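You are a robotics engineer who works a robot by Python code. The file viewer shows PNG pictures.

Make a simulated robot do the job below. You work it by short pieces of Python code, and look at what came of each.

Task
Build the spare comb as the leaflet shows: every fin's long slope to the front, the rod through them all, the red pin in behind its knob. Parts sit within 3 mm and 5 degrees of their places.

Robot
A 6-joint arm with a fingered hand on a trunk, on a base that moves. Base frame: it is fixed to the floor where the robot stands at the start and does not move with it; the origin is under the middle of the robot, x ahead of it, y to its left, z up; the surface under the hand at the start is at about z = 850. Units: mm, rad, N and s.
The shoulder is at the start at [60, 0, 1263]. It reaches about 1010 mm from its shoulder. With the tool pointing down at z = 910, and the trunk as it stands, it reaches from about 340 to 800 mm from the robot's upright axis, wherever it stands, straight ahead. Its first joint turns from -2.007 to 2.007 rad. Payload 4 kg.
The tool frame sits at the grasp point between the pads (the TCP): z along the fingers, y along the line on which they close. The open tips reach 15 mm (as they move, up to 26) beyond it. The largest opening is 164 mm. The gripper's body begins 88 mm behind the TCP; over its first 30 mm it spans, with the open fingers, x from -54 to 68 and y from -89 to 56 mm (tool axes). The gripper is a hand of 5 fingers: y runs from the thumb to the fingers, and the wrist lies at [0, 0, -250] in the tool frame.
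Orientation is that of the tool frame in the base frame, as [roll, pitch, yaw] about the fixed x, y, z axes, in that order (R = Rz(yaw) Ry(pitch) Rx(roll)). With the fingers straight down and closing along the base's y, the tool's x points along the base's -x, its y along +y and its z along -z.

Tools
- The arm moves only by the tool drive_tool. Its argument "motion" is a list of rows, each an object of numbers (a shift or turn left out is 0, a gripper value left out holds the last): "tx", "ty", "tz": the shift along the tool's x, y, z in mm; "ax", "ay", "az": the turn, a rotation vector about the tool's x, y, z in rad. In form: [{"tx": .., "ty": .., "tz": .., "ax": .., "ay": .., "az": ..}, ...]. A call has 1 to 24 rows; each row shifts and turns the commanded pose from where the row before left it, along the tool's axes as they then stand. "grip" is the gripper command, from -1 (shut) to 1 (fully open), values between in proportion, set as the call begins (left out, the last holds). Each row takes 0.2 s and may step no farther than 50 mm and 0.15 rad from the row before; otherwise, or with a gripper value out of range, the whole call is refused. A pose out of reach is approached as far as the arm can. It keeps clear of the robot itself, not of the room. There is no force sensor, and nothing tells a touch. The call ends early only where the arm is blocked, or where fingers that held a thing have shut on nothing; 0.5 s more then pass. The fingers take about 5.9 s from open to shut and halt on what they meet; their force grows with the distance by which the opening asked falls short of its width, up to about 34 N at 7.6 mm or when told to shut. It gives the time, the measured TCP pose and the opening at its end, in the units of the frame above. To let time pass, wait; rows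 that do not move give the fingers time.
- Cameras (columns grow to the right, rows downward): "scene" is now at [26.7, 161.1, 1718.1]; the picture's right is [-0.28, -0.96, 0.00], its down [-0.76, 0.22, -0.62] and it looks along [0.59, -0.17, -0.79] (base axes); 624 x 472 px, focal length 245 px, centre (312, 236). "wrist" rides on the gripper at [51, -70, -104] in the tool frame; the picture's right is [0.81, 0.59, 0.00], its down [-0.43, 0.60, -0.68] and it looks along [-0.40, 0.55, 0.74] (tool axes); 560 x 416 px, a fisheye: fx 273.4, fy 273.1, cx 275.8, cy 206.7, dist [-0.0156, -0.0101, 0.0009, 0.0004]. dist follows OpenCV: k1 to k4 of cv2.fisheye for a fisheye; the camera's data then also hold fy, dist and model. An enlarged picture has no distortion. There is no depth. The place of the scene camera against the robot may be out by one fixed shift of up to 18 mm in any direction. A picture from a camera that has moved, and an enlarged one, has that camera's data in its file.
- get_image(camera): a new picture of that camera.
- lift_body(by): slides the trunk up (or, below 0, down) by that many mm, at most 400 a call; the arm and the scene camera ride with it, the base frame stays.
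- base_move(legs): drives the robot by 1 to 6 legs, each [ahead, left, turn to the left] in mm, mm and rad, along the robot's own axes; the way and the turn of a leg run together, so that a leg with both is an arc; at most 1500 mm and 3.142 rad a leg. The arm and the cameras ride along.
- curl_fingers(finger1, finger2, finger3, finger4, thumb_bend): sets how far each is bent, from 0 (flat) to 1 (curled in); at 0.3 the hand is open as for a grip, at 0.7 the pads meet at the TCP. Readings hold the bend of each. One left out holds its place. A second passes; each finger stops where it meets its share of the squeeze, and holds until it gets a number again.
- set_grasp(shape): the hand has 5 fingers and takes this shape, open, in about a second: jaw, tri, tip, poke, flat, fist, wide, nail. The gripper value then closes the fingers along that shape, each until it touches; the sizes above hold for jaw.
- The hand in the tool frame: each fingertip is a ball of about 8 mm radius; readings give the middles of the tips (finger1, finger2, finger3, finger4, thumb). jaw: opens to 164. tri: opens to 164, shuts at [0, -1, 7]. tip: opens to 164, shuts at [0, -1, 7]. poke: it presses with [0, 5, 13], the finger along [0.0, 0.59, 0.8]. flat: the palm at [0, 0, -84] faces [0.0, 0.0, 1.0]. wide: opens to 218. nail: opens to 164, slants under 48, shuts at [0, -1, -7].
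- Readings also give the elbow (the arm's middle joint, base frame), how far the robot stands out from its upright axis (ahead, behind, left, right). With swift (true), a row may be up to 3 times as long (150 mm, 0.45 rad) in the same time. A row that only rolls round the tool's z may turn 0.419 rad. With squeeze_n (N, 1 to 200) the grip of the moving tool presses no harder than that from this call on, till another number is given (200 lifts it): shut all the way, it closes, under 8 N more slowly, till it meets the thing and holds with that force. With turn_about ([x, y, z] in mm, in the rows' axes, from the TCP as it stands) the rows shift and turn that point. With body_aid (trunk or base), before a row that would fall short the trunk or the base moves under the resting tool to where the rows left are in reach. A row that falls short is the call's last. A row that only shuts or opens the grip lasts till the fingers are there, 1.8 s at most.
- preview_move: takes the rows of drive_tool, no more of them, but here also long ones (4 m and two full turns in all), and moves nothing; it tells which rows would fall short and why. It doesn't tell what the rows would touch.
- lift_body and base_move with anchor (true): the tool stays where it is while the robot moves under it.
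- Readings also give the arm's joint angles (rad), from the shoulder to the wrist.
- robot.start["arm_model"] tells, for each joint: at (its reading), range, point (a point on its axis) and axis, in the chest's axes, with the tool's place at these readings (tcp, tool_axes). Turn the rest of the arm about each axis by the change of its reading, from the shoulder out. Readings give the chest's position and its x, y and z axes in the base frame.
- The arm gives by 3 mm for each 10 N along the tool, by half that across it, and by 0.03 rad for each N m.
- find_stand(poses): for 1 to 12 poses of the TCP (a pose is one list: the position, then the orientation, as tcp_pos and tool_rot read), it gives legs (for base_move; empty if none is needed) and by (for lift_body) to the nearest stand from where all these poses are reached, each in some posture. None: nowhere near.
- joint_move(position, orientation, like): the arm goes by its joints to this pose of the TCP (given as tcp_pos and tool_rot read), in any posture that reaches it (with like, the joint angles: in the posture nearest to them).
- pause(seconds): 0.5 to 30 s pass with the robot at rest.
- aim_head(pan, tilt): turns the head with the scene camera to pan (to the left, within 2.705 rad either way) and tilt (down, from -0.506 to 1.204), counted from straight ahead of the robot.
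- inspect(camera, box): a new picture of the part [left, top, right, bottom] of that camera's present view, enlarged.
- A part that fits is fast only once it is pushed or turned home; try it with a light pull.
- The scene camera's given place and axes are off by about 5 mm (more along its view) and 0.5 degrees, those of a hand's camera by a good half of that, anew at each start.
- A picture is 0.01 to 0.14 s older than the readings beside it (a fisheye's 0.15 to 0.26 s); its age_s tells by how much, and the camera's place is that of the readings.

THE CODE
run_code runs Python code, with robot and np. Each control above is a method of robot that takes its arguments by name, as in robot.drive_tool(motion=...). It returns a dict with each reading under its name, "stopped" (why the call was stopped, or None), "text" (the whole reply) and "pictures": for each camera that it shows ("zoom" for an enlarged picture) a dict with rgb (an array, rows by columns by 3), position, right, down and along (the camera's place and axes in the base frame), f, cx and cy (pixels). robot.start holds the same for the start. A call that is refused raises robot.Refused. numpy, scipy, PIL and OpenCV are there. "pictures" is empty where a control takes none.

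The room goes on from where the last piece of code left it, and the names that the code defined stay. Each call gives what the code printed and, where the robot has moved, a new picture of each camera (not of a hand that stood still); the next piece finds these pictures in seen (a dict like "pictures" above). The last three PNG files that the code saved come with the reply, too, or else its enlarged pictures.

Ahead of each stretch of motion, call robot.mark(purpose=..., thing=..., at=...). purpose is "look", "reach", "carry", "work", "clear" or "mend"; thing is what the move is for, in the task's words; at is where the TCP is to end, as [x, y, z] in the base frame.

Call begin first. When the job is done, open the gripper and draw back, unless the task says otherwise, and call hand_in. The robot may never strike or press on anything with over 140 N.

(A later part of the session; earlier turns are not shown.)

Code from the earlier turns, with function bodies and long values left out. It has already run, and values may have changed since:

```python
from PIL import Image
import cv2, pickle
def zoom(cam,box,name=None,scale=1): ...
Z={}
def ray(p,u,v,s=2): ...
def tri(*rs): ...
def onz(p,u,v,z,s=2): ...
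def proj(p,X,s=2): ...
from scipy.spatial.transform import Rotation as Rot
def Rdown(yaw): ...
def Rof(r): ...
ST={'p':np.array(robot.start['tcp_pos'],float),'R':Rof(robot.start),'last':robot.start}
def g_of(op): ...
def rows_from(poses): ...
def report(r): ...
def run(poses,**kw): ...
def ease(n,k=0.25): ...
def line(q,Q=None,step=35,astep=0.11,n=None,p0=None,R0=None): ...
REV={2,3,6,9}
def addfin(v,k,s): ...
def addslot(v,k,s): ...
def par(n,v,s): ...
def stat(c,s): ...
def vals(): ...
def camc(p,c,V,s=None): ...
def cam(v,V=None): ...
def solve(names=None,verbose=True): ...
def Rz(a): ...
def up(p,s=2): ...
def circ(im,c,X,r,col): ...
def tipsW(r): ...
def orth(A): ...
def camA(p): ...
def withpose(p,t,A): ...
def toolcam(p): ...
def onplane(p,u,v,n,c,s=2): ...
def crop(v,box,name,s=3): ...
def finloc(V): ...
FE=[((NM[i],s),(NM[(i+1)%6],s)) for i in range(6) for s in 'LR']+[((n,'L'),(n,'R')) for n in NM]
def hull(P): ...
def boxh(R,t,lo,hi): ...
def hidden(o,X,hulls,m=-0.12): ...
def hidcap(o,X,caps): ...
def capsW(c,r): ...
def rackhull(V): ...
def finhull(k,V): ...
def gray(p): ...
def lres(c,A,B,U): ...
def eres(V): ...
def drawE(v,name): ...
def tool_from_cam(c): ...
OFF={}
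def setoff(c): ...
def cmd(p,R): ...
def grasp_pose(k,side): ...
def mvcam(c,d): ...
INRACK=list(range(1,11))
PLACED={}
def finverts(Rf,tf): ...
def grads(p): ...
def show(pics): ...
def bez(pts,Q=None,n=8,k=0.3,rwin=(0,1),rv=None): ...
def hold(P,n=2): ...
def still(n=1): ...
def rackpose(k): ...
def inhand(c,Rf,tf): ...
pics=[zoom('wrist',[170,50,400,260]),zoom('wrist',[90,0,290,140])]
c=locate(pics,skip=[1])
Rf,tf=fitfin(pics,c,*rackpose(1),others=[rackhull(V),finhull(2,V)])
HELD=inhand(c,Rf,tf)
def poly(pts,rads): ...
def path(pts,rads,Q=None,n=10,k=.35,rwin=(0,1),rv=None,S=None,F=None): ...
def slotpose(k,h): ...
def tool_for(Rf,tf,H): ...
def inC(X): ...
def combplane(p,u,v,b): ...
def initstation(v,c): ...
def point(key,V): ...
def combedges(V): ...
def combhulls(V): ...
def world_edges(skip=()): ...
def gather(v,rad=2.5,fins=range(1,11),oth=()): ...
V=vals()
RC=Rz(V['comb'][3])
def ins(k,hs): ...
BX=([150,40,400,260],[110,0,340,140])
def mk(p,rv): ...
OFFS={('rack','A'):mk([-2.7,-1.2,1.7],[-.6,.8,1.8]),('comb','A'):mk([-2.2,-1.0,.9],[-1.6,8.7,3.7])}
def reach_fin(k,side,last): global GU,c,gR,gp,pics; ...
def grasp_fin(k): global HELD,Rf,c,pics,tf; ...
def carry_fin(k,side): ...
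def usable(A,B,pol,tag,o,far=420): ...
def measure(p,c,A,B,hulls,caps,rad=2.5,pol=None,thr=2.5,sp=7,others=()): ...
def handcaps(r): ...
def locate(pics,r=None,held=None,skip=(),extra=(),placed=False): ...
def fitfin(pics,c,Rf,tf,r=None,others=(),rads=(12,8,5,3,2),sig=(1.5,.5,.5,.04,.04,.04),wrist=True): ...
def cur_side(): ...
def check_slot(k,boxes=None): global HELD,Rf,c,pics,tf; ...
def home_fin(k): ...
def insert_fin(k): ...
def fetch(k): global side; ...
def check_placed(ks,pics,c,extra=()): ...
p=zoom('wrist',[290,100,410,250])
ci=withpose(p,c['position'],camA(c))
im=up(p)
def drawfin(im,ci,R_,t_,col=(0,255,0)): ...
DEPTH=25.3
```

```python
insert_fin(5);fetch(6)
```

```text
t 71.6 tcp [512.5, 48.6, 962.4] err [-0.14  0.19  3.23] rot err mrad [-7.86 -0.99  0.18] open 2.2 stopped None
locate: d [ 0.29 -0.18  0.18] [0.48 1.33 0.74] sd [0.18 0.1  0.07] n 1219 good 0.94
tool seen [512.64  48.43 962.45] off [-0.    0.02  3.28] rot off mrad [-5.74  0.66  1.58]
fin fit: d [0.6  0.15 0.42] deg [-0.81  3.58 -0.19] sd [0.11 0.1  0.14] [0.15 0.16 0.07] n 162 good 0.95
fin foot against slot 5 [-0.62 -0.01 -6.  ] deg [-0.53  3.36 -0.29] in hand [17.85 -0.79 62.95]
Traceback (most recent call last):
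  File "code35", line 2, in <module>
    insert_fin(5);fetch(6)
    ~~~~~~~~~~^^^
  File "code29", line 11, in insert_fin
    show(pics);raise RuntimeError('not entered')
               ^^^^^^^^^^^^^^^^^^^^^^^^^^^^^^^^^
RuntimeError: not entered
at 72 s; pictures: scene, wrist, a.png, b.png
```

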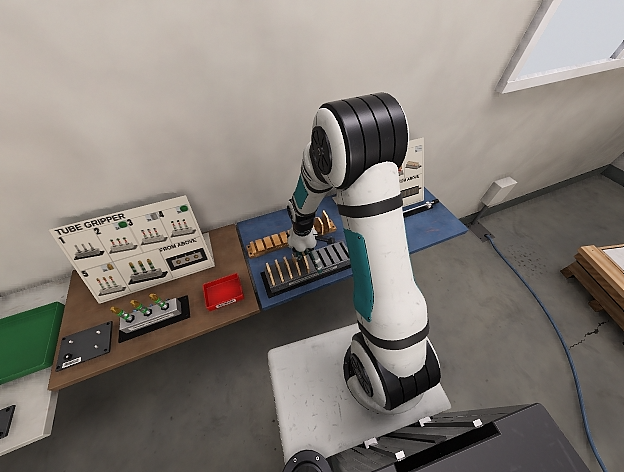

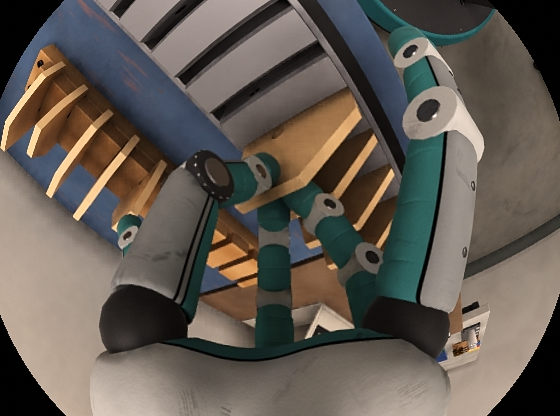

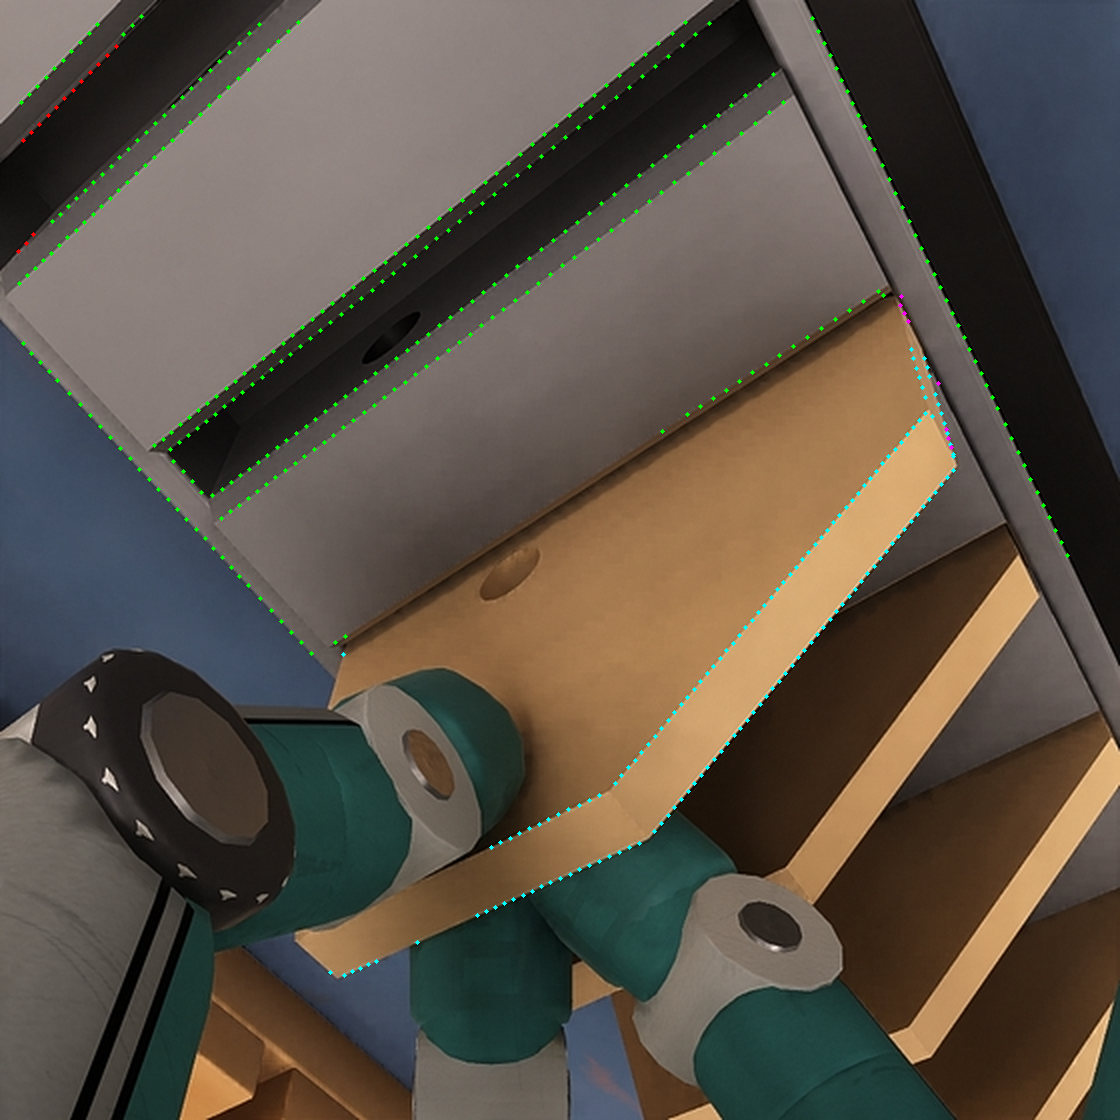

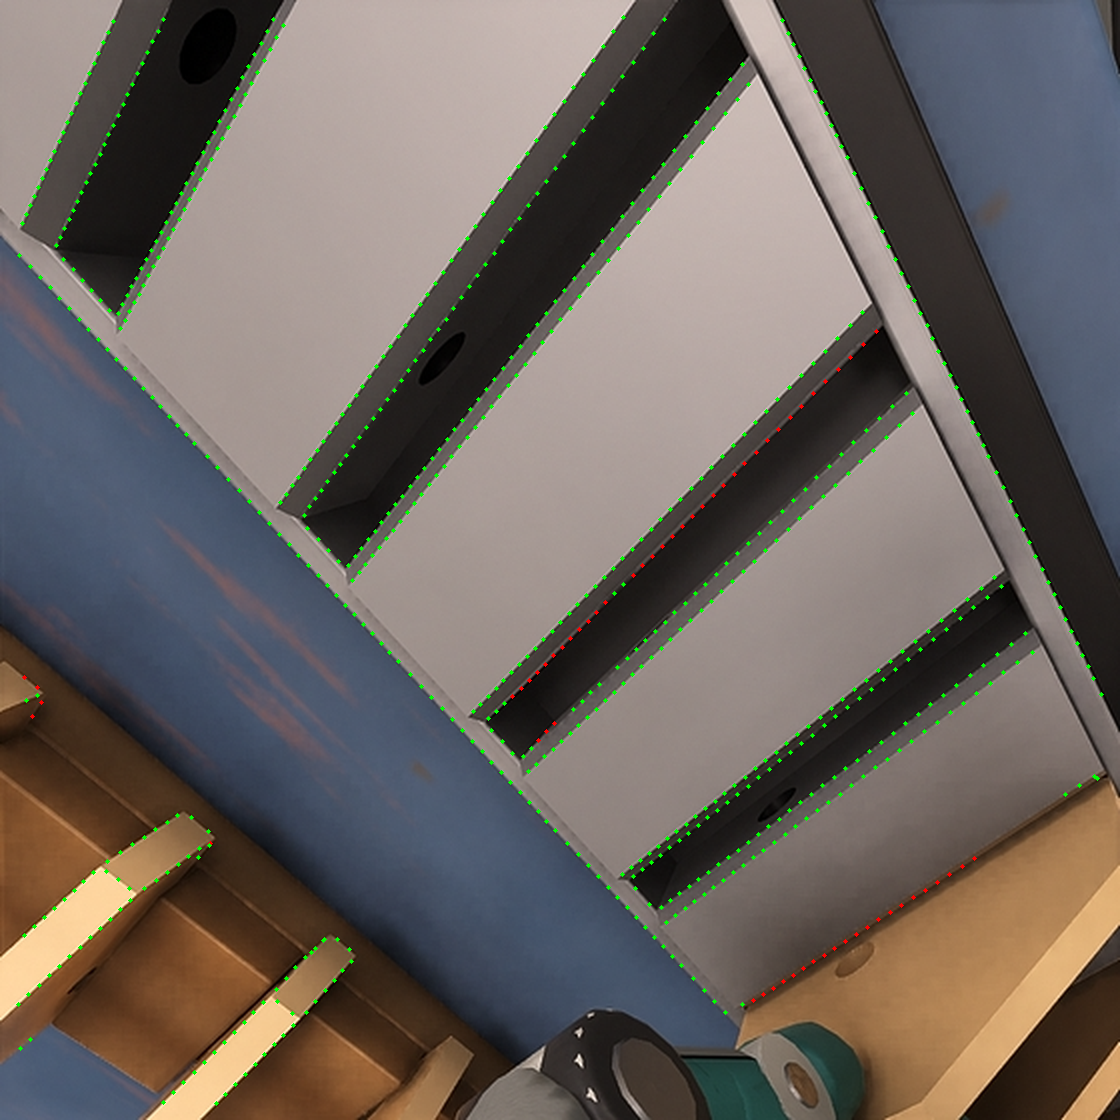

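```python
def finat(k,a,h,tilt,b=0):
    return RC@Rot.from_euler('y',tilt,degrees=True).as_matrix(),slotpose(k,h)[1]+RC@np.array([a,b,0])
def ins2(k,L): return [cmd(*tool_for(*finat(k,*x),HELD)) for x in L]
OFF.update(mk([-2.1,-.3,1.1],[-5.7,2,1.6]))
robot.mark(purpose='mend',thing='fin 5',at=tool_for(*slotpose(5,-25),HELD)[0].tolist())
r=run(hold(ins2(5,[(-.5,-5,3.0),(.5,-4.2,2.5)]),2))
check_slot(5);show(pics[:1])
```

```text
t 72.6 tcp [512.2, 47.2, 964.0] err [-2.75 -1.02  0.65] rot err mrad [0.82 2.35 5.55] open 2.2 stopped None
locate: d [-0.28  0.59 -0.65] [-0.42  0.7   0.26] sd [0.17 0.1  0.07] n 1204 good 0.97
tool seen [511.82  48.01 963.84] off [-3.13 -0.21  0.49] rot off mrad [-0.03  2.73  5.35]
fin fit: d [-0.46 -0.08 -0.36] deg [-0.11 -1.44 -0.19] sd [0.1  0.1  0.14] [0.14 0.15 0.07] n 157 good 0.96
fin foot against slot 5 [ 0.44  0.25 -5.47] deg [0.05 1.09 0.03] in hand [16.94 -1.06 63.68]
at 73 s; pictures: scene, wrist, a.png
```

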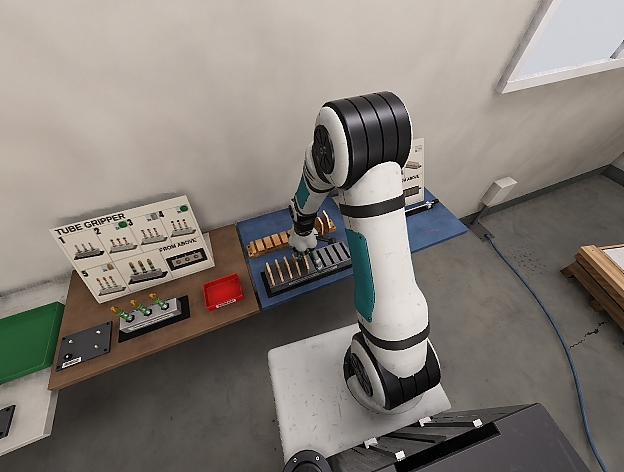

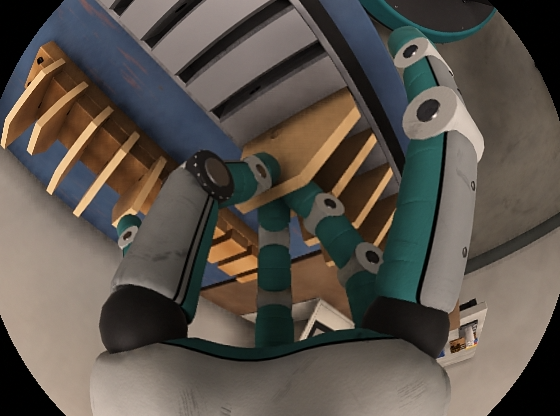

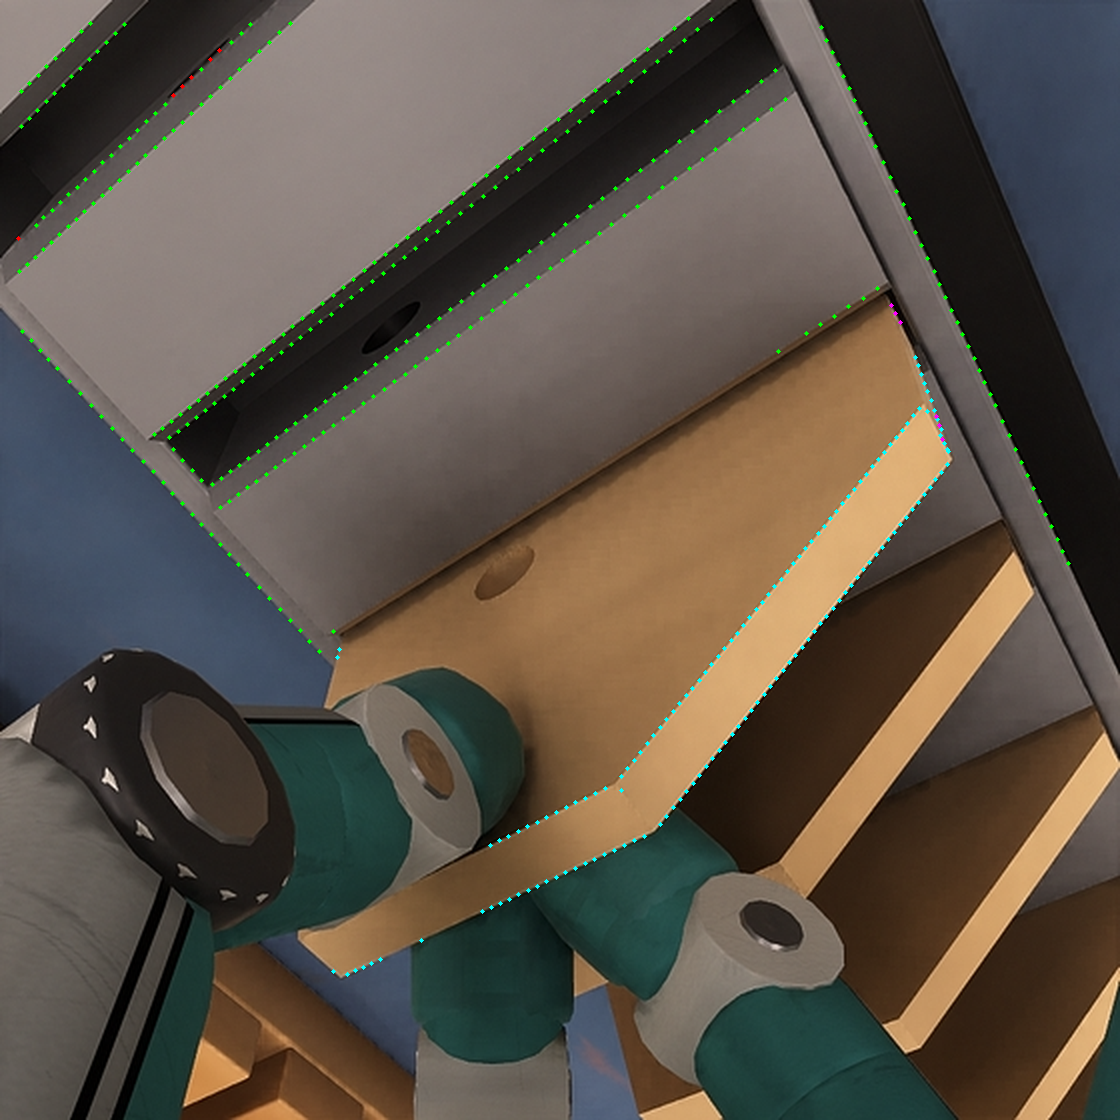

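```python
robot.mark(purpose='carry',thing='fin 5',at=tool_for(*slotpose(5,-25),HELD)[0].tolist())
r=run(hold(ins2(5,[(.4,-8,.5),(.2,-11,0)]),1))
e,a=check_slot(5);assert e[2]<-9 and np.abs(a).max()<2
home_fin(5)
def insert_fin(k):
    r=run(hold(ins2(k,[(-.7,5,2),(-.8,1,3.2),(-.8,-2.2,3.2),(.6,-4,3),(.7,-6,1.7),(.4,-8,.6),(.2,-10.5,0)]),1));assert not r['stopped']
    e,a=check_slot(k)
    if e[2]>-7.8 or np.abs(a).max()>2.2:
        show(pics);raise RuntimeError('not entered')
    home_fin(k)
fetch(6)
```

```text
t 73.4 tcp [510.1, 49.0, 960.2] err [-3.4   1.14  2.16] rot err mrad [1.76 3.51 5.05] open 2.2 stopped None
locate: d [ 1.03 -0.66  1.39] [-0.34  2.29 -1.03] sd [0.2  0.12 0.08] n 1078 good 0.99
tool seen [511.33  47.73 960.82] off [-2.17 -0.13  2.79] rot off mrad [0.69 4.41 5.15]
fin fit: d [-0.09 -0.15  0.06] deg [0.35 0.53 0.14] sd [0.05 0.1  0.12] [0.21 0.08 0.14] n 163 good 0.98
fin foot against slot 5 [ 0.46  0.28 -8.53] deg [0.46 0.58 0.13] in hand [17.53 -0.81 63.47]
Traceback (most recent call last):
  File "code37", line 4, in <module>
    e,a=check_slot(5);assert e[2]<-9 and np.abs(a).max()<2
                             ^^^^^^^^^^^^^^^^^^^^^^^^^^^^^
AssertionError
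at 73 s; pictures: scene, wrist, 153_zoom.png, 154_zoom.png
```

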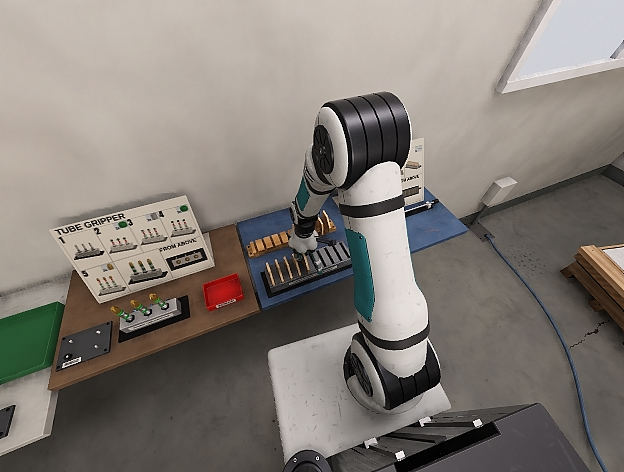

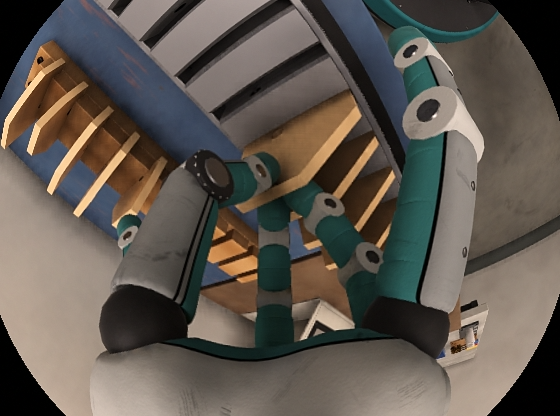

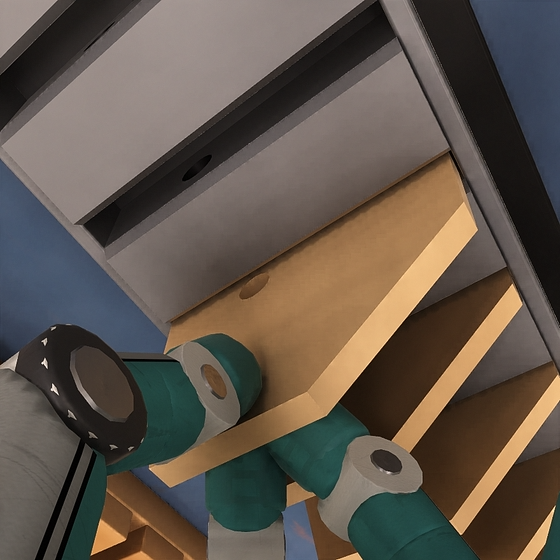

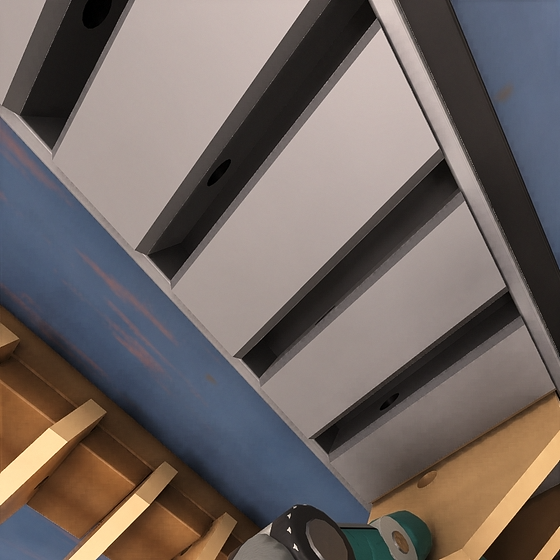

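```python
def insert_fin(k):
    r=run(hold(ins2(k,[(-.7,5,2),(-.8,1,3.2),(-.8,-2.5,3.2),(.6,-4.3,3),(.7,-6.3,1.7),(.4,-8.3,.6),(.2,-11,0)]),1));assert not r['stopped']
    e,a=check_slot(k)
    if e[2]>-7.8 or np.abs(a).max()>2.2:
        show(pics);raise RuntimeError('not entered')
    home_fin(k)
OFF['p'][2]=2.0
home_fin(5)
fetch(6)
```

```text
t 74.4 tcp [512.1, 47.4, 944.1] err [-0.26 -0.55  3.23] rot err mrad [ 0.47 -1.51  3.34] open 2.3 stopped None
locate: d [-0.34  0.41  0.76] [ 0.38  5.76 -0.36] sd [0.08 0.07 0.05] n 1063 good 0.92
tool seen [510.47  48.   944.48] off [-1.89  0.04  3.61] rot off mrad [1.36 5.55 1.78]
fin fit: d [ 0.09 -0.01  0.01] deg [ 0.14 -0.31  0.15] sd [0.05 0.11 0.13] [0.21 0.1  0.15] n 150 good 0.99
fin foot against slot 5 [  0.63   0.3  -25.02] deg [ 0.15 -0.26 -0.04] in hand [17.12 -0.74 63.55]
t 75.9 tcp [510.4, 47.5, 941.0] err [-1.96 -0.45  0.13] rot err mrad [2.23 0.7  3.56] open 15.3 stopped None
t 78.5 tcp [663.5, 40.1, 956.1] err [-1.85 -0.15  1.61] rot err mrad [-2.25 -1.09  4.58] open 15.1 stopped None
locate: d [-0.4  -0.62 -0.97] [2.66 0.03 1.06] sd [0.09 0.08 0.04] n 572 good 0.98
tool seen [662.98  40.31 955.65] off [-2.37  0.06  1.15] rot off mrad [ 1.78 -1.73  5.31]
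to go [ -0.57  -0.29 -20.18] [[112.3, -36.9, -10.4], [8.9, 12.7, 7.0], [-8.6, 12.0, 6.1], [-111.1, -35.1, -9.4], [0.1, -15.4, 6.0]]
t 79.6 tcp [662.0, 40.4, 935.1] err [-2.81  0.51  0.79] rot err mrad [-0.9  -1.01 -0.09] open 15.1 stopped None
t 80.9 tcp [661.8, 40.3, 934.8] err [-3.01  0.41  0.49] rot err mrad [-0.9  -1.01 -0.09] open 5.2 stopped None
[[104.8, -33.9, -5.1], [6.0, 6.4, 6.9], [-5.7, 8.4, 5.1], [-102.7, -33.5, -1.7], [-0.1, -10.4, 6.6]]
fin fit: d [0.67 0.18 1.  ] deg [-0.16  0.6   0.61] sd [0.05 0.2  0.27] [0.09 0.06 0.18] n 106 good 0.97
in hand [-8.06 -1.08 65.1 ]
t 86.1 tcp [509.9, 12.3, 1006.3] err [-2.61  1.11  0.23] rot err mrad [-0.61  4.95  5.74] open 5.3 stopped None
t 87.2 tcp [510.9, 11.1, 979.1] err [-1.61 -0.09  1.03] rot err mrad [-4.49  3.57  0.77] open 5.2 stopped None
locate: d [0.01 0.79 0.35] [-1.6  -4.71  0.11] sd [0.07 0.07 0.06] n 884 good 0.96
tool seen [511.6   12.73 979.14] off [-0.91  1.54  1.08] rot off mrad [-5.   -1.17  1.1 ]
fin fit: d [-0.01 -0.39  0.05] deg [ 0.87 -0.17  0.39] sd [0.04 0.09 0.12] [0.06 0.05 0.11] n 173 good 0.99
fin foot against slot 6 [0.32 0.89 9.55] deg [ 0.62 -0.57  0.32] in hand [-7.85 -1.49 65.09]
[-0.024, 0.504, 0.0, 2.08, -0.005, 0.564, 1.503]
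at 87 s; pictures: scene, wrist, home5.png, a.png
```

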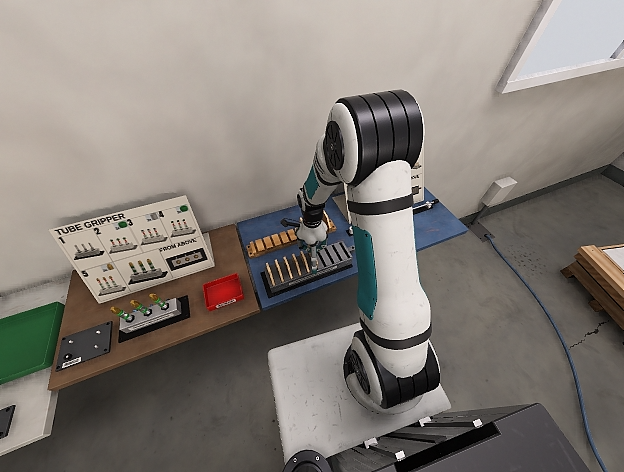

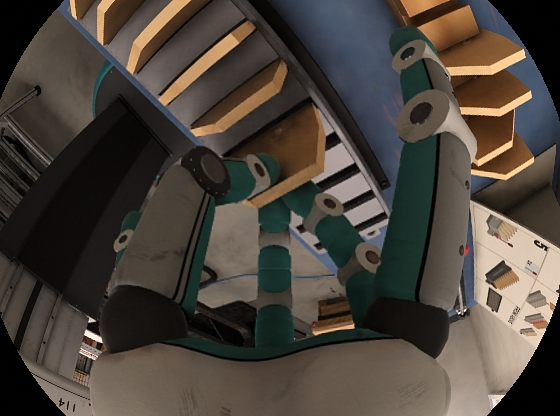

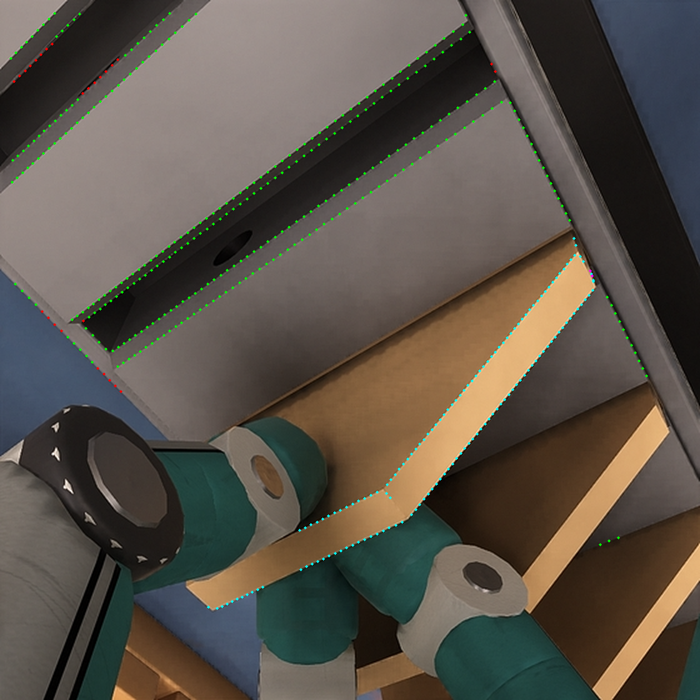

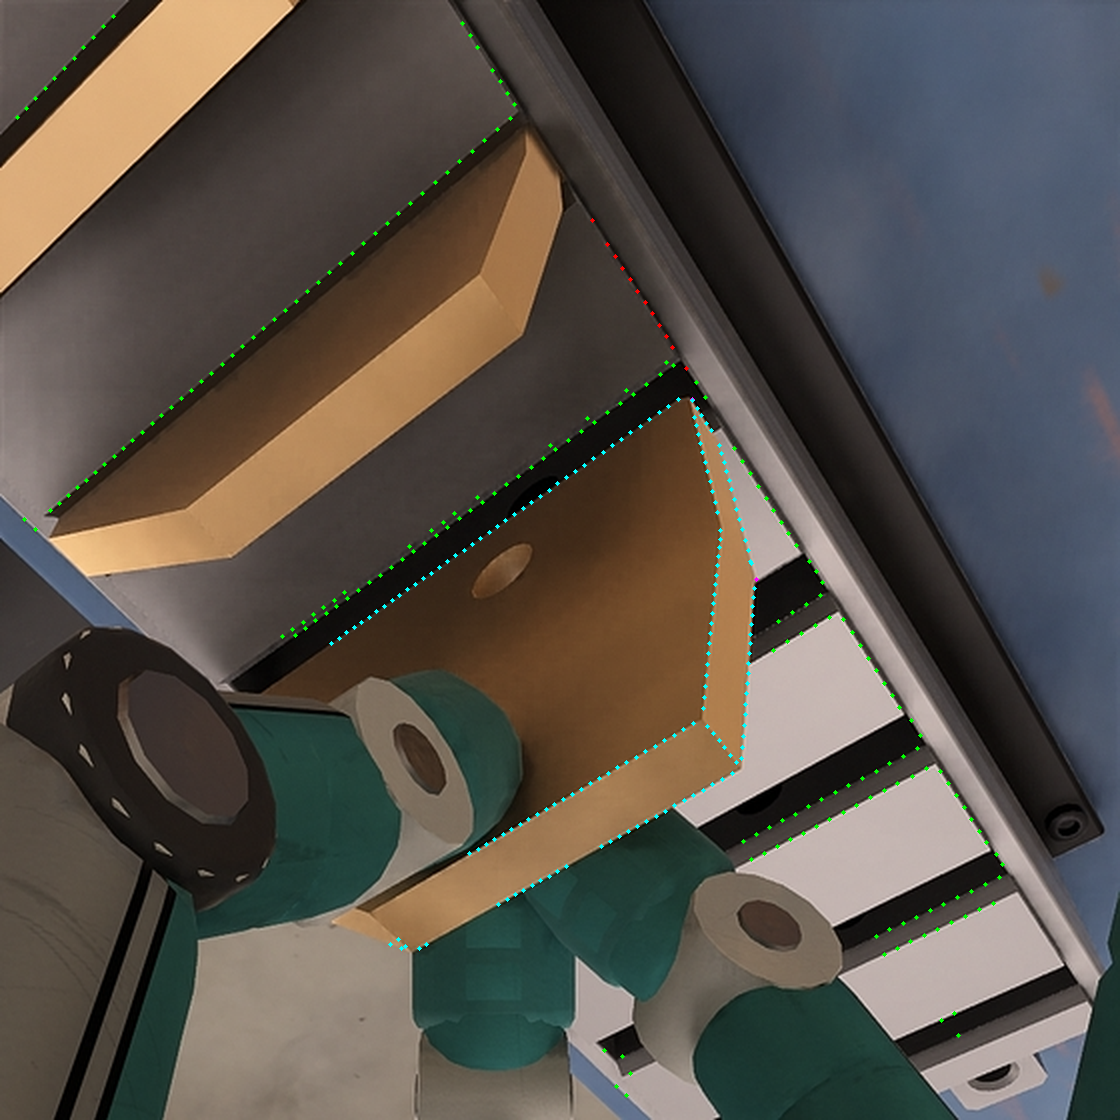

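```python
def insert_fin(k,first=()):
    r=run(hold(ins2(k,list(first)+[(-.8,3,2.8),(-.8,0,2.8),(-.7,-2.8,2.8),(.5,-4.3,2.8),(.5,-6.5,2.5),(.4,-9,1.3),(.1,-12,0)]),1));assert not r['stopped']
    e,a=check_slot(k)
    if e[2]>-8.5 or np.abs(a).max()>2.2:
        show(pics);raise RuntimeError('not entered')
    OFF['p'][2]=min(OFF['p'][2],2.)
    home_fin(k)
def carry_fin(k,side):
    INRACK.remove(k)
    new=side if k not in REV else 'AB'[side=='A']
    OFF.update(OFFS[('comb',new)])
    tp,tR=tool_for(*finat(k,-.8,9,2.8),HELD);q,Q=cmd(tp,tR);p=ST['p'].copy()
    robot.mark(purpose='carry',thing='fin %d'%k,at=tool_for(*slotpose(k,-DEPTH),HELD)[0].tolist())
    if k in REV:
        zt=p[2]+95;e=np.array([q[0],q[1],q[2]+28])
        pts=[[p[0],p[1],zt],[q[0],q[1],zt],e];rads=[(45,45),(35,24)]
        _,L=poly([p]+pts,rads);L=L[-1]
        s=np.array([8,26,48,68,84,97]);S=np.r_[s,np.linspace(97,L,19)[1:]]/L
        w=np.r_[0,0,.11,.135,np.ones(19)*.145,.14];F=np.cumsum(w)/w.sum()
        P=path(pts,rads,Q,rv=[0,0,-np.pi if side=='A' else np.pi],S=S,F=F)
        t=robot.preview_move(motion=rows_from(P))['text']
        assert t.startswith('every row'),t
        r=run(P);assert not r['stopped']
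        r=run(hold(line(q,Q,n=3)))
    else:
        zt=q[2]+14
        r=run(hold(path([[p[0],p[1],zt],[q[0],q[1],zt],q],[(36,50),(50,14)],Q,n=12,rwin=(.2,.9))))
    check_slot(k,BX);OFFS[('comb',new)]=dict(OFF);print(r['joint angles'])
    return new
insert_fin(6,[(-.5,7,1.8)]);fetch(7)
```

```text
t 89.1 tcp [509.3, 11.5, 957.5] err [-3.66  0.49  1.06] rot err mrad [-4.64  5.7   1.48] open 4.0 stopped None
locate: d [5.21 1.19 1.17] [-2.84 15.37  1.67] sd [0.05 0.05 0.05] n 840 good 0.94
tool seen [513.54  12.03 959.69] off [0.58 1.03 3.24] rot off mrad [-7.75 20.57  3.49]
fin fit: d [ 0.04 -0.24 -0.11] deg [ 0.76  0.36 -0.19] sd [0.09 0.31 0.41] [0.34 0.09 0.16] n 115 good 0.98
fin foot against slot 6 [-0.15 -0.13 -9.68] deg [ 0.77  1.53 -0.04] in hand [-8.11 -2.08 65.14]
t 90.5 tcp [509.6, 11.7, 943.8] err [-1.67 -0.14  2.77] rot err mrad [-3.98 -0.4   2.07] open 5.5 stopped None
locate: d [ 1.2   1.49 -0.09] [-1.53 -0.26  0.59] sd [0.04 0.05 0.05] n 828 good 0.94
tool seen [511.06  12.8  944.04] off [-0.22  0.96  3.01] rot off mrad [-6.37 -0.56  2.43]
fin fit: d [-0.01 -0.28  0.03] deg [-0.29  1.27  0.03] sd [0.05 0.22 0.25] [0.32 0.08 0.16] n 104 good 0.98
fin foot against slot 6 [ -0.77  -0.46 -25.52] deg [-0.2   0.08 -0.03] in hand [-9.45 -1.62 64.9 ]
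t 92.0 tcp [510.3, 11.2, 941.7] err [-0.97 -0.64  0.67] rot err mrad [-3.16  1.68  2.08] open 14.5 stopped None
t 94.6 tcp [684.6, 4.4, 956.4] err [-3.46  0.24  1.59] rot err mrad [-1.47 -0.77  2.09] open 15.6 stopped None
locate: d [ 1.35  1.62 -0.29] [-3.06  1.39  0.92] sd [0.1  0.08 0.12] n 276 good 0.96
tool seen [687.1    5.26 955.62] off [-0.96  1.1   0.81] rot off mrad [-4.75  1.29  3.95]
to go [ -0.62  -1.09 -20.16] [[113.6, -36.8, -10.9], [9.1, 11.7, 6.0], [-8.5, 12.6, 5.6], [-111.8, -35.3, -11.3], [0.2, -15.6, 5.8]]
t 95.6 tcp [685.1, 4.2, 935.4] err [-2.47  1.19  0.74] rot err mrad [3.79 2.21 1.95] open 15.6 stopped None
t 97.1 tcp [685.1, 4.2, 935.4] err [-2.47  1.19  0.74] rot err mrad [3.79 2.21 1.95] open 5.5 stopped None
[[101.9, -33.4, -2.5], [6.7, 7.6, 7.9], [-5.8, 8.0, 6.2], [-102.3, -33.3, -2.9], [1.5, -9.7, 5.9]]
fin fit: d [ 0.3  -0.32  0.58] deg [0.21 0.83 0.23] sd [0.06 0.22 0.29] [0.1  0.06 0.2 ] n 103 good 0.97
in hand [-12.55  -1.11  65.28]
t 100.1 tcp [519.9, -23.2, 978.5] err [-1.88 -0.6   1.23] rot err mrad [-0.13  0.49  5.53] open 5.5 stopped None
locate: d [1.24 2.56 0.65] [-2.31 -3.1   0.46] sd [0.07 0.08 0.06] n 765 good 0.99
tool seen [521.15 -20.88 978.69] off [-0.63  1.72  1.42] rot off mrad [-1.69 -2.51  6.61]
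fin fit: d [-0.18 -0.18 -0.29] deg [ 0.2  -0.72 -0.28] sd [0.05 0.13 0.18] [0.07 0.05 0.11] n 161 good 0.99
fin foot against slot 7 [0.15 0.29 8.88] deg [0.3  1.97 0.05] in hand [-11.99  -1.13  65.7 ]
[0.049, 0.534, 0.0, 2.03, -0.007, 0.611, 1.419]
at 100 s; pictures: scene, wrist, home6.png, a.png
```

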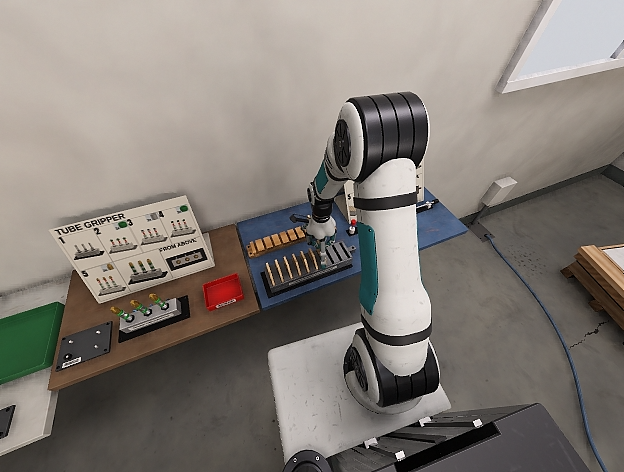

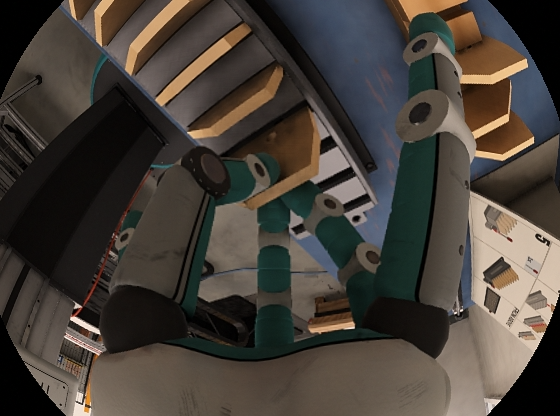

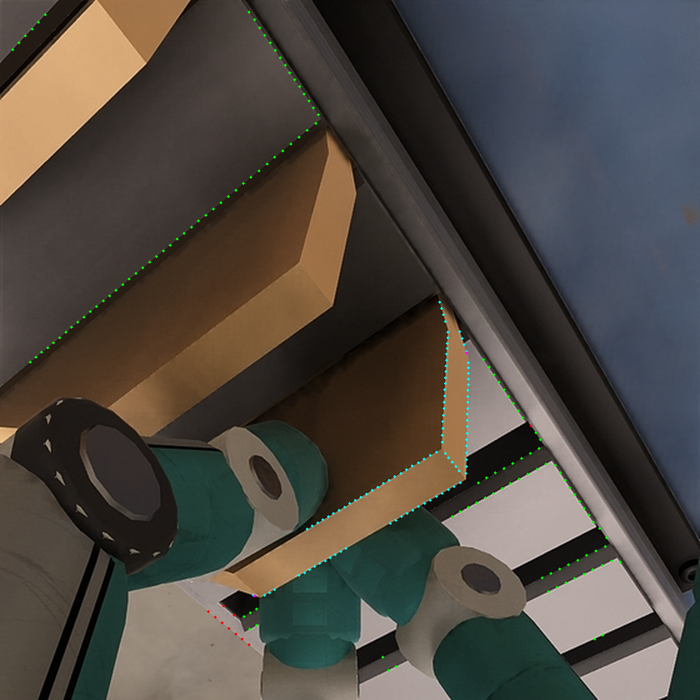

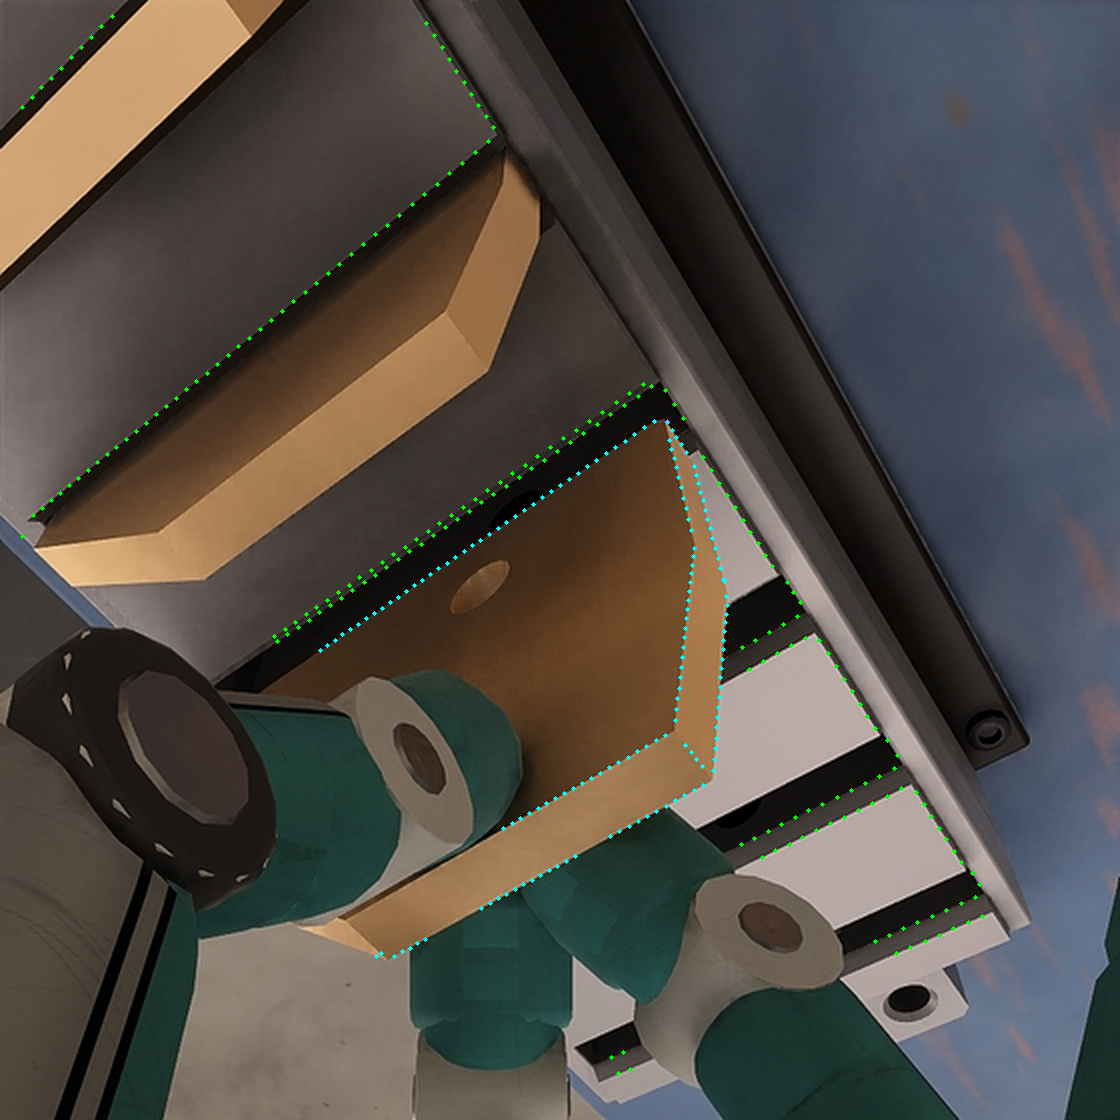

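```python
Z['ph7']=pics[0]['c']
def insert_fin(k):
    o=dict(OFF)
    r=run(hold(ins2(k,[(-.8,5,2.8),(-.8,1,2.8),(-.7,-2.8,2.8),(.5,-4.3,2.8),(.5,-6.8,2.2),(.3,-9.5,.8),(.1,-12,0)]),1));assert not r['stopped']
    e,a=check_slot(k)
    if e[2]>-8.5 or np.abs(a).max()>2.2:
        show(pics);raise RuntimeError('not entered')
    OFF.update(o)
    home_fin(k)
insert_fin(7);fetch(8)
```

```text
t 102.2 tcp [518.5, -23.2, 958.4] err [-0.99 -0.39  1.56] rot err mrad [0.19 6.87 5.47] open 5.3 stopped None
locate: d [0.51 1.73 0.05] [-2.72 -2.49  1.02] sd [0.06 0.06 0.06] n 702 good 0.93
tool seen [518.81 -22.09 958.52] off [-0.68  0.72  1.68] rot off mrad [-4.28  3.95  7.42]
fin fit: d [-0.11 -0.4  -0.22] deg [ 1.29 -0.28 -0.06] sd [0.07 0.19 0.21] [0.33 0.08 0.16] n 106 good 0.99
fin foot against slot 7 [ -0.23  -0.22 -11.94] deg [ 1.15 -0.03 -0.01] in hand [-11.72  -2.03  65.98]
t 103.7 tcp [518.4, -21.9, 944.5] err [-1.14  0.35  2.05] rot err mrad [ 0.07 -2.46  5.6 ] open 5.2 stopped None
locate: d [0.31 1.24 0.12] [-1.53 -1.73  0.89] sd [0.05 0.06 0.06] n 723 good 0.94
tool seen [518.87 -21.37 944.88] off [-0.67  0.88  2.43] rot off mrad [-1.94 -3.39  6.78]
fin fit: d [-0.   -0.04 -0.  ] deg [ 0.39  0.14 -0.11] sd [0.06 0.21 0.24] [0.31 0.09 0.17] n 96 good 0.98
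fin foot against slot 7 [ -0.19  -0.47 -25.58] deg [ 0.39  0.05 -0.1 ] in hand [-11.83  -2.42  65.95]
t 105.2 tcp [518.5, -22.8, 943.5] err [-1.04 -0.55  1.05] rot err mrad [ 0.07 -2.46  5.6 ] open 13.0 stopped None
t 107.7 tcp [689.7, -32.4, 956.5] err [-1.8   0.29  1.84] rot err mrad [ 2.13 -0.99  0.95] open 14.2 stopped None
locate: d [0.77 2.24 0.7 ] [-2.83  2.46  2.15] sd [0.12 0.11 0.13] n 246 good 0.96
tool seen [690.82 -30.6  956.81] off [-0.68  2.09  2.16] rot off mrad [-2.27  2.17  3.83]
to go [ -0.39  -0.96 -21.35] [[112.9, -37.1, -10.3], [7.4, 12.7, 6.8], [-8.9, 12.2, 7.4], [-112.1, -36.8, -11.8], [-0.3, -16.1, 6.8]]
t 108.7 tcp [690.7, -33.2, 934.7] err [-0.52  0.49  1.39] rot err mrad [ 4.6  -0.11  0.85] open 14.2 stopped None
t 110.0 tcp [690.4, -33.3, 934.5] err [-0.82  0.39  1.19] rot err mrad [ 4.6  -0.11  0.85] open 4.0 stopped None
[[104.6, -33.5, -3.3], [6.1, 8.2, 7.0], [-6.6, 8.1, 7.1], [-105.1, -34.5, -4.0], [0.4, -9.9, 6.5]]
fin fit: d [ 0.45 -0.17  1.76] deg [ 0.47 -0.55 -0.01] sd [0.05 0.16 0.21] [0.09 0.06 0.19] n 111 good 0.97
in hand [-10.97  -1.4   64.34]
t 113.5 tcp [521.8, -57.4, 975.8] err [-3.4  -0.58  0.1 ] rot err mrad [-2.64  3.16  5.49] open 3.5 stopped None
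locate: d [0.99 1.09 0.8 ] [-3.65 -1.81  3.06] sd [0.08 0.09 0.06] n 687 good 0.99
tool seen [524.1  -56.19 976.88] off [-1.1   0.63  1.17] rot off mrad [-6.29  0.39  8.63]
fin fit: d [ 0.04 -0.55 -0.09] deg [ 1.37  0.05 -0.04] sd [0.04 0.09 0.11] [0.07 0.05 0.11] n 182 good 0.99
fin foot against slot 8 [-1.52 -0.5   8.69] deg [1.12 2.89 0.1 ] in hand [-10.88  -2.23  64.43]
[0.113, 0.564, 0.0, 1.984, -0.035, 0.653, 1.377]
at 114 s; pictures: scene, wrist, home7.png, a.png
```

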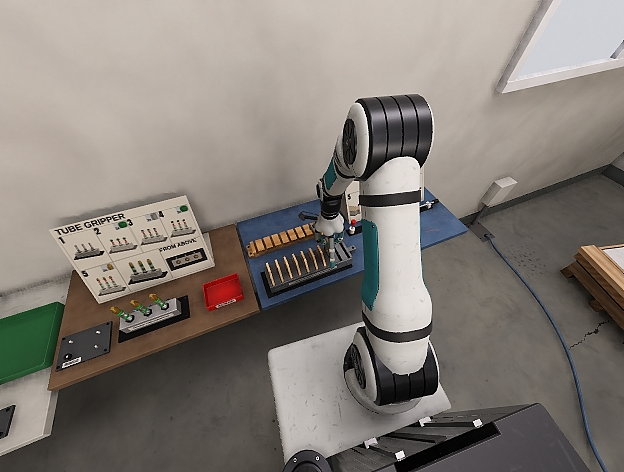

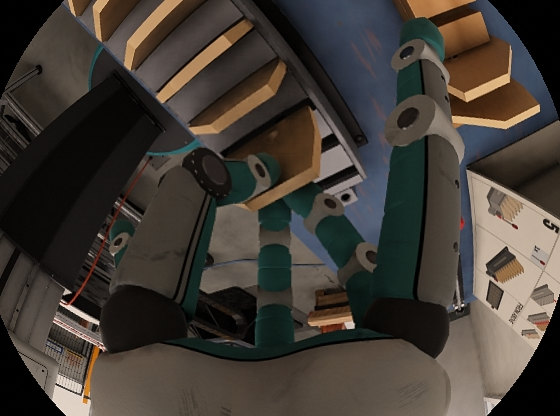

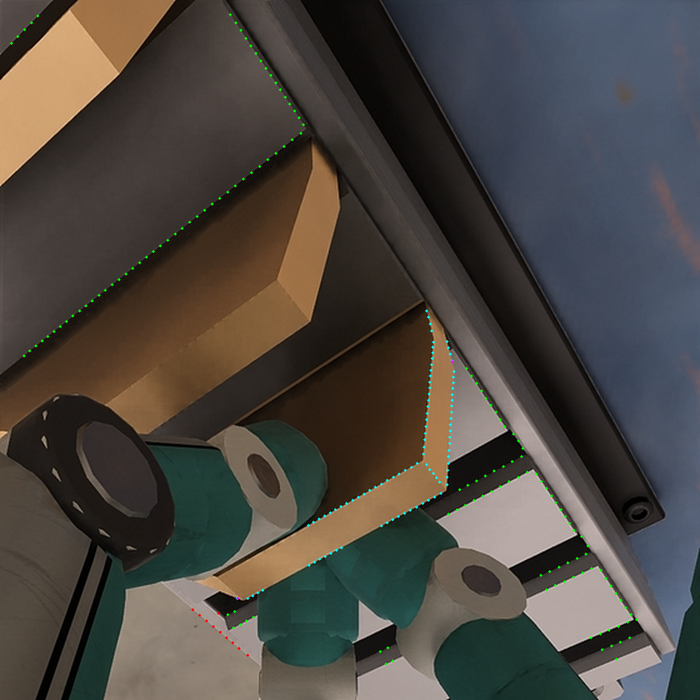

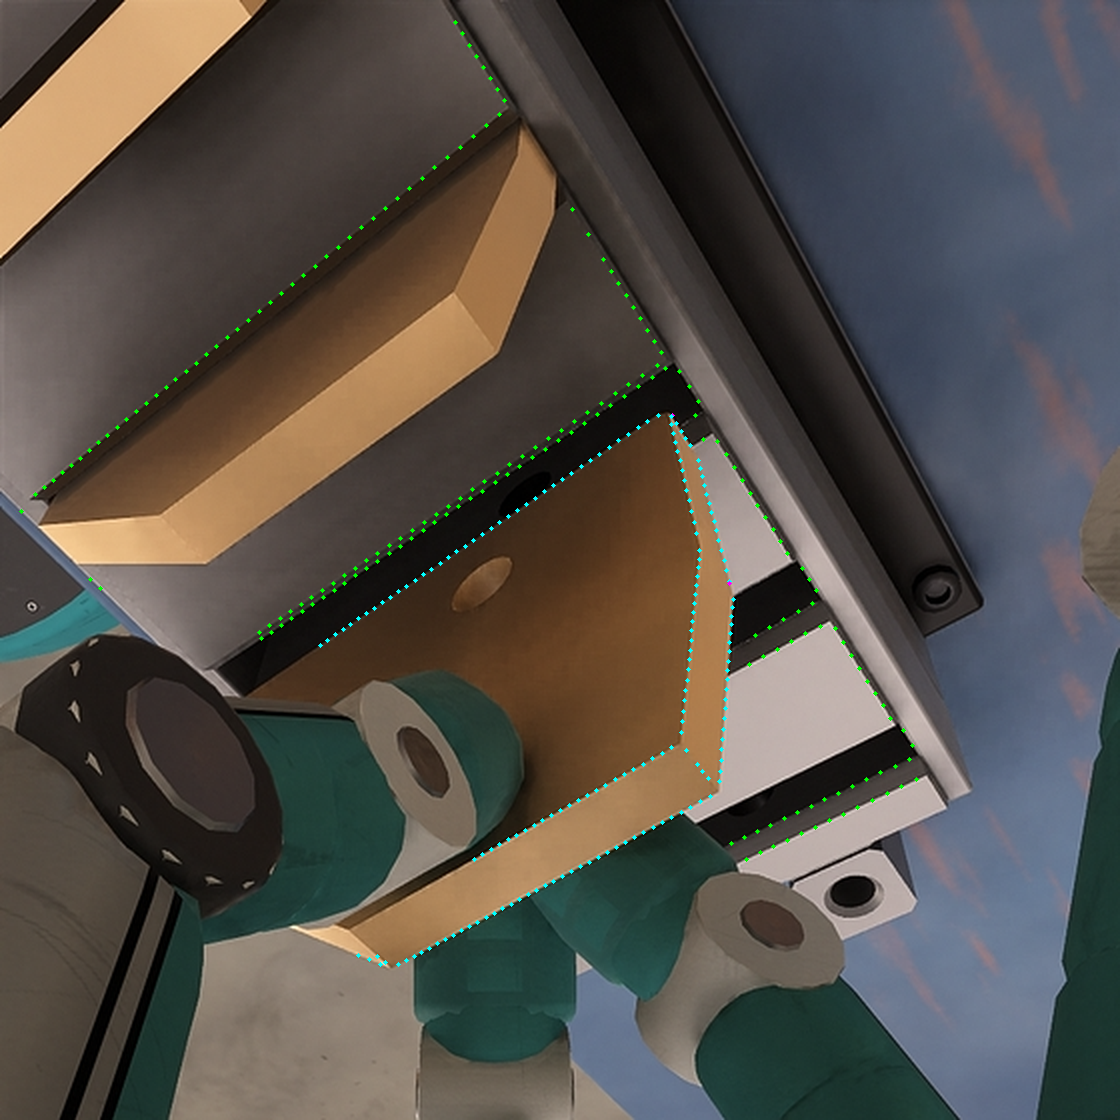

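```python
Z['ph8']=pics[0]['c']
p=zoom('wrist',[440,150,560,350],'a.png',2);Z['lf8']=withpose(p,c['position'],camA(c))
cs=cam('rod1');cl=cam('leaf');ch=cam('h');ci=cam('i')
zt=849.5
for nm,X in [('leaf BL',onz(cs,56,581,zt)),('leaf BR',onz(cs,985,291,zt))]: print(nm,X,inC(X))
bl=inC(onz(cs,56,581,zt));br=inC(onz(cs,985,291,zt))
print('leaf TL',combplane(cl,181,253,bl[1]),'TR',combplane(cl,1073,37,br[1]))
for nm,a,b in [('rod tip',(cs,343,566),(ci,785,781)),('pin holder top',(ch,192,716),(ci,987,962)),('block back corner',(cs,463,494),(ci,621,674)),('plate corner',(ch,140,866),(ci,1046,953))]:
    X,e=tri(ray(*a),ray(*b));print(nm,X,inC(X),e[0])
X,e=tri(ray(cam('w0a'),227,280),ray(Z['ph7'],911,1002),ray(Z['ph8'],854,896));print('pin hole',X,inC(X),e)
for uv in [(1112,314),(1160,295)]: print('rod end',inC(onz(cs,*uv,876)))
for uv in [(990,115),(1248,370),(1248,760),(730,944)]: print('table',inC(onz(cs,*uv,zt)))
```

```text
leaf BL [ 684.34 -217.77  849.5 ] [ 154.92 -418.98  -55.04]
leaf BR [ 724.33 -636.38  849.5 ] [ 148.74 -839.45  -55.04]
leaf TL [ 301.68 -418.98  208.45] TR [ 297.7  -839.45  207.01]
rod tip [ 641.9  -309.42  875.83] [ 102.68 -505.42  -28.71] [-0. -0. -0.]
pin holder top [ 628.58 -206.04  885.04] [ 100.78 -401.2   -19.5 ] [-1.3 -0.7 -0.7]
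block back corner [ 659.7  -365.21  878.88] [ 114.25 -562.83  -25.66] [0.1 0.1 0. ]
plate corner [ 611.7  -189.9   855.32] [  85.78 -383.31  -49.22] [-0.8 -0.5 -0.4]
pin hole [ 535.49 -171.87  876.37] [  12.   -357.03  -28.17] [array([-0.,  0., -0.]), array([-0. , -0.1,  0.1]), array([ 0.1,  0.1, -0.1])]
rod end [ 100.68 -850.69  -28.54]
rod end [ 102.02 -875.13  -28.54]
table [ 235.27 -909.89  -55.04]
table [  72.6  -907.38  -55.04]
table [ -82.16 -773.57  -55.04]
table [ -77.59 -555.42  -55.04]
at 114 s; pictures: a.png
```

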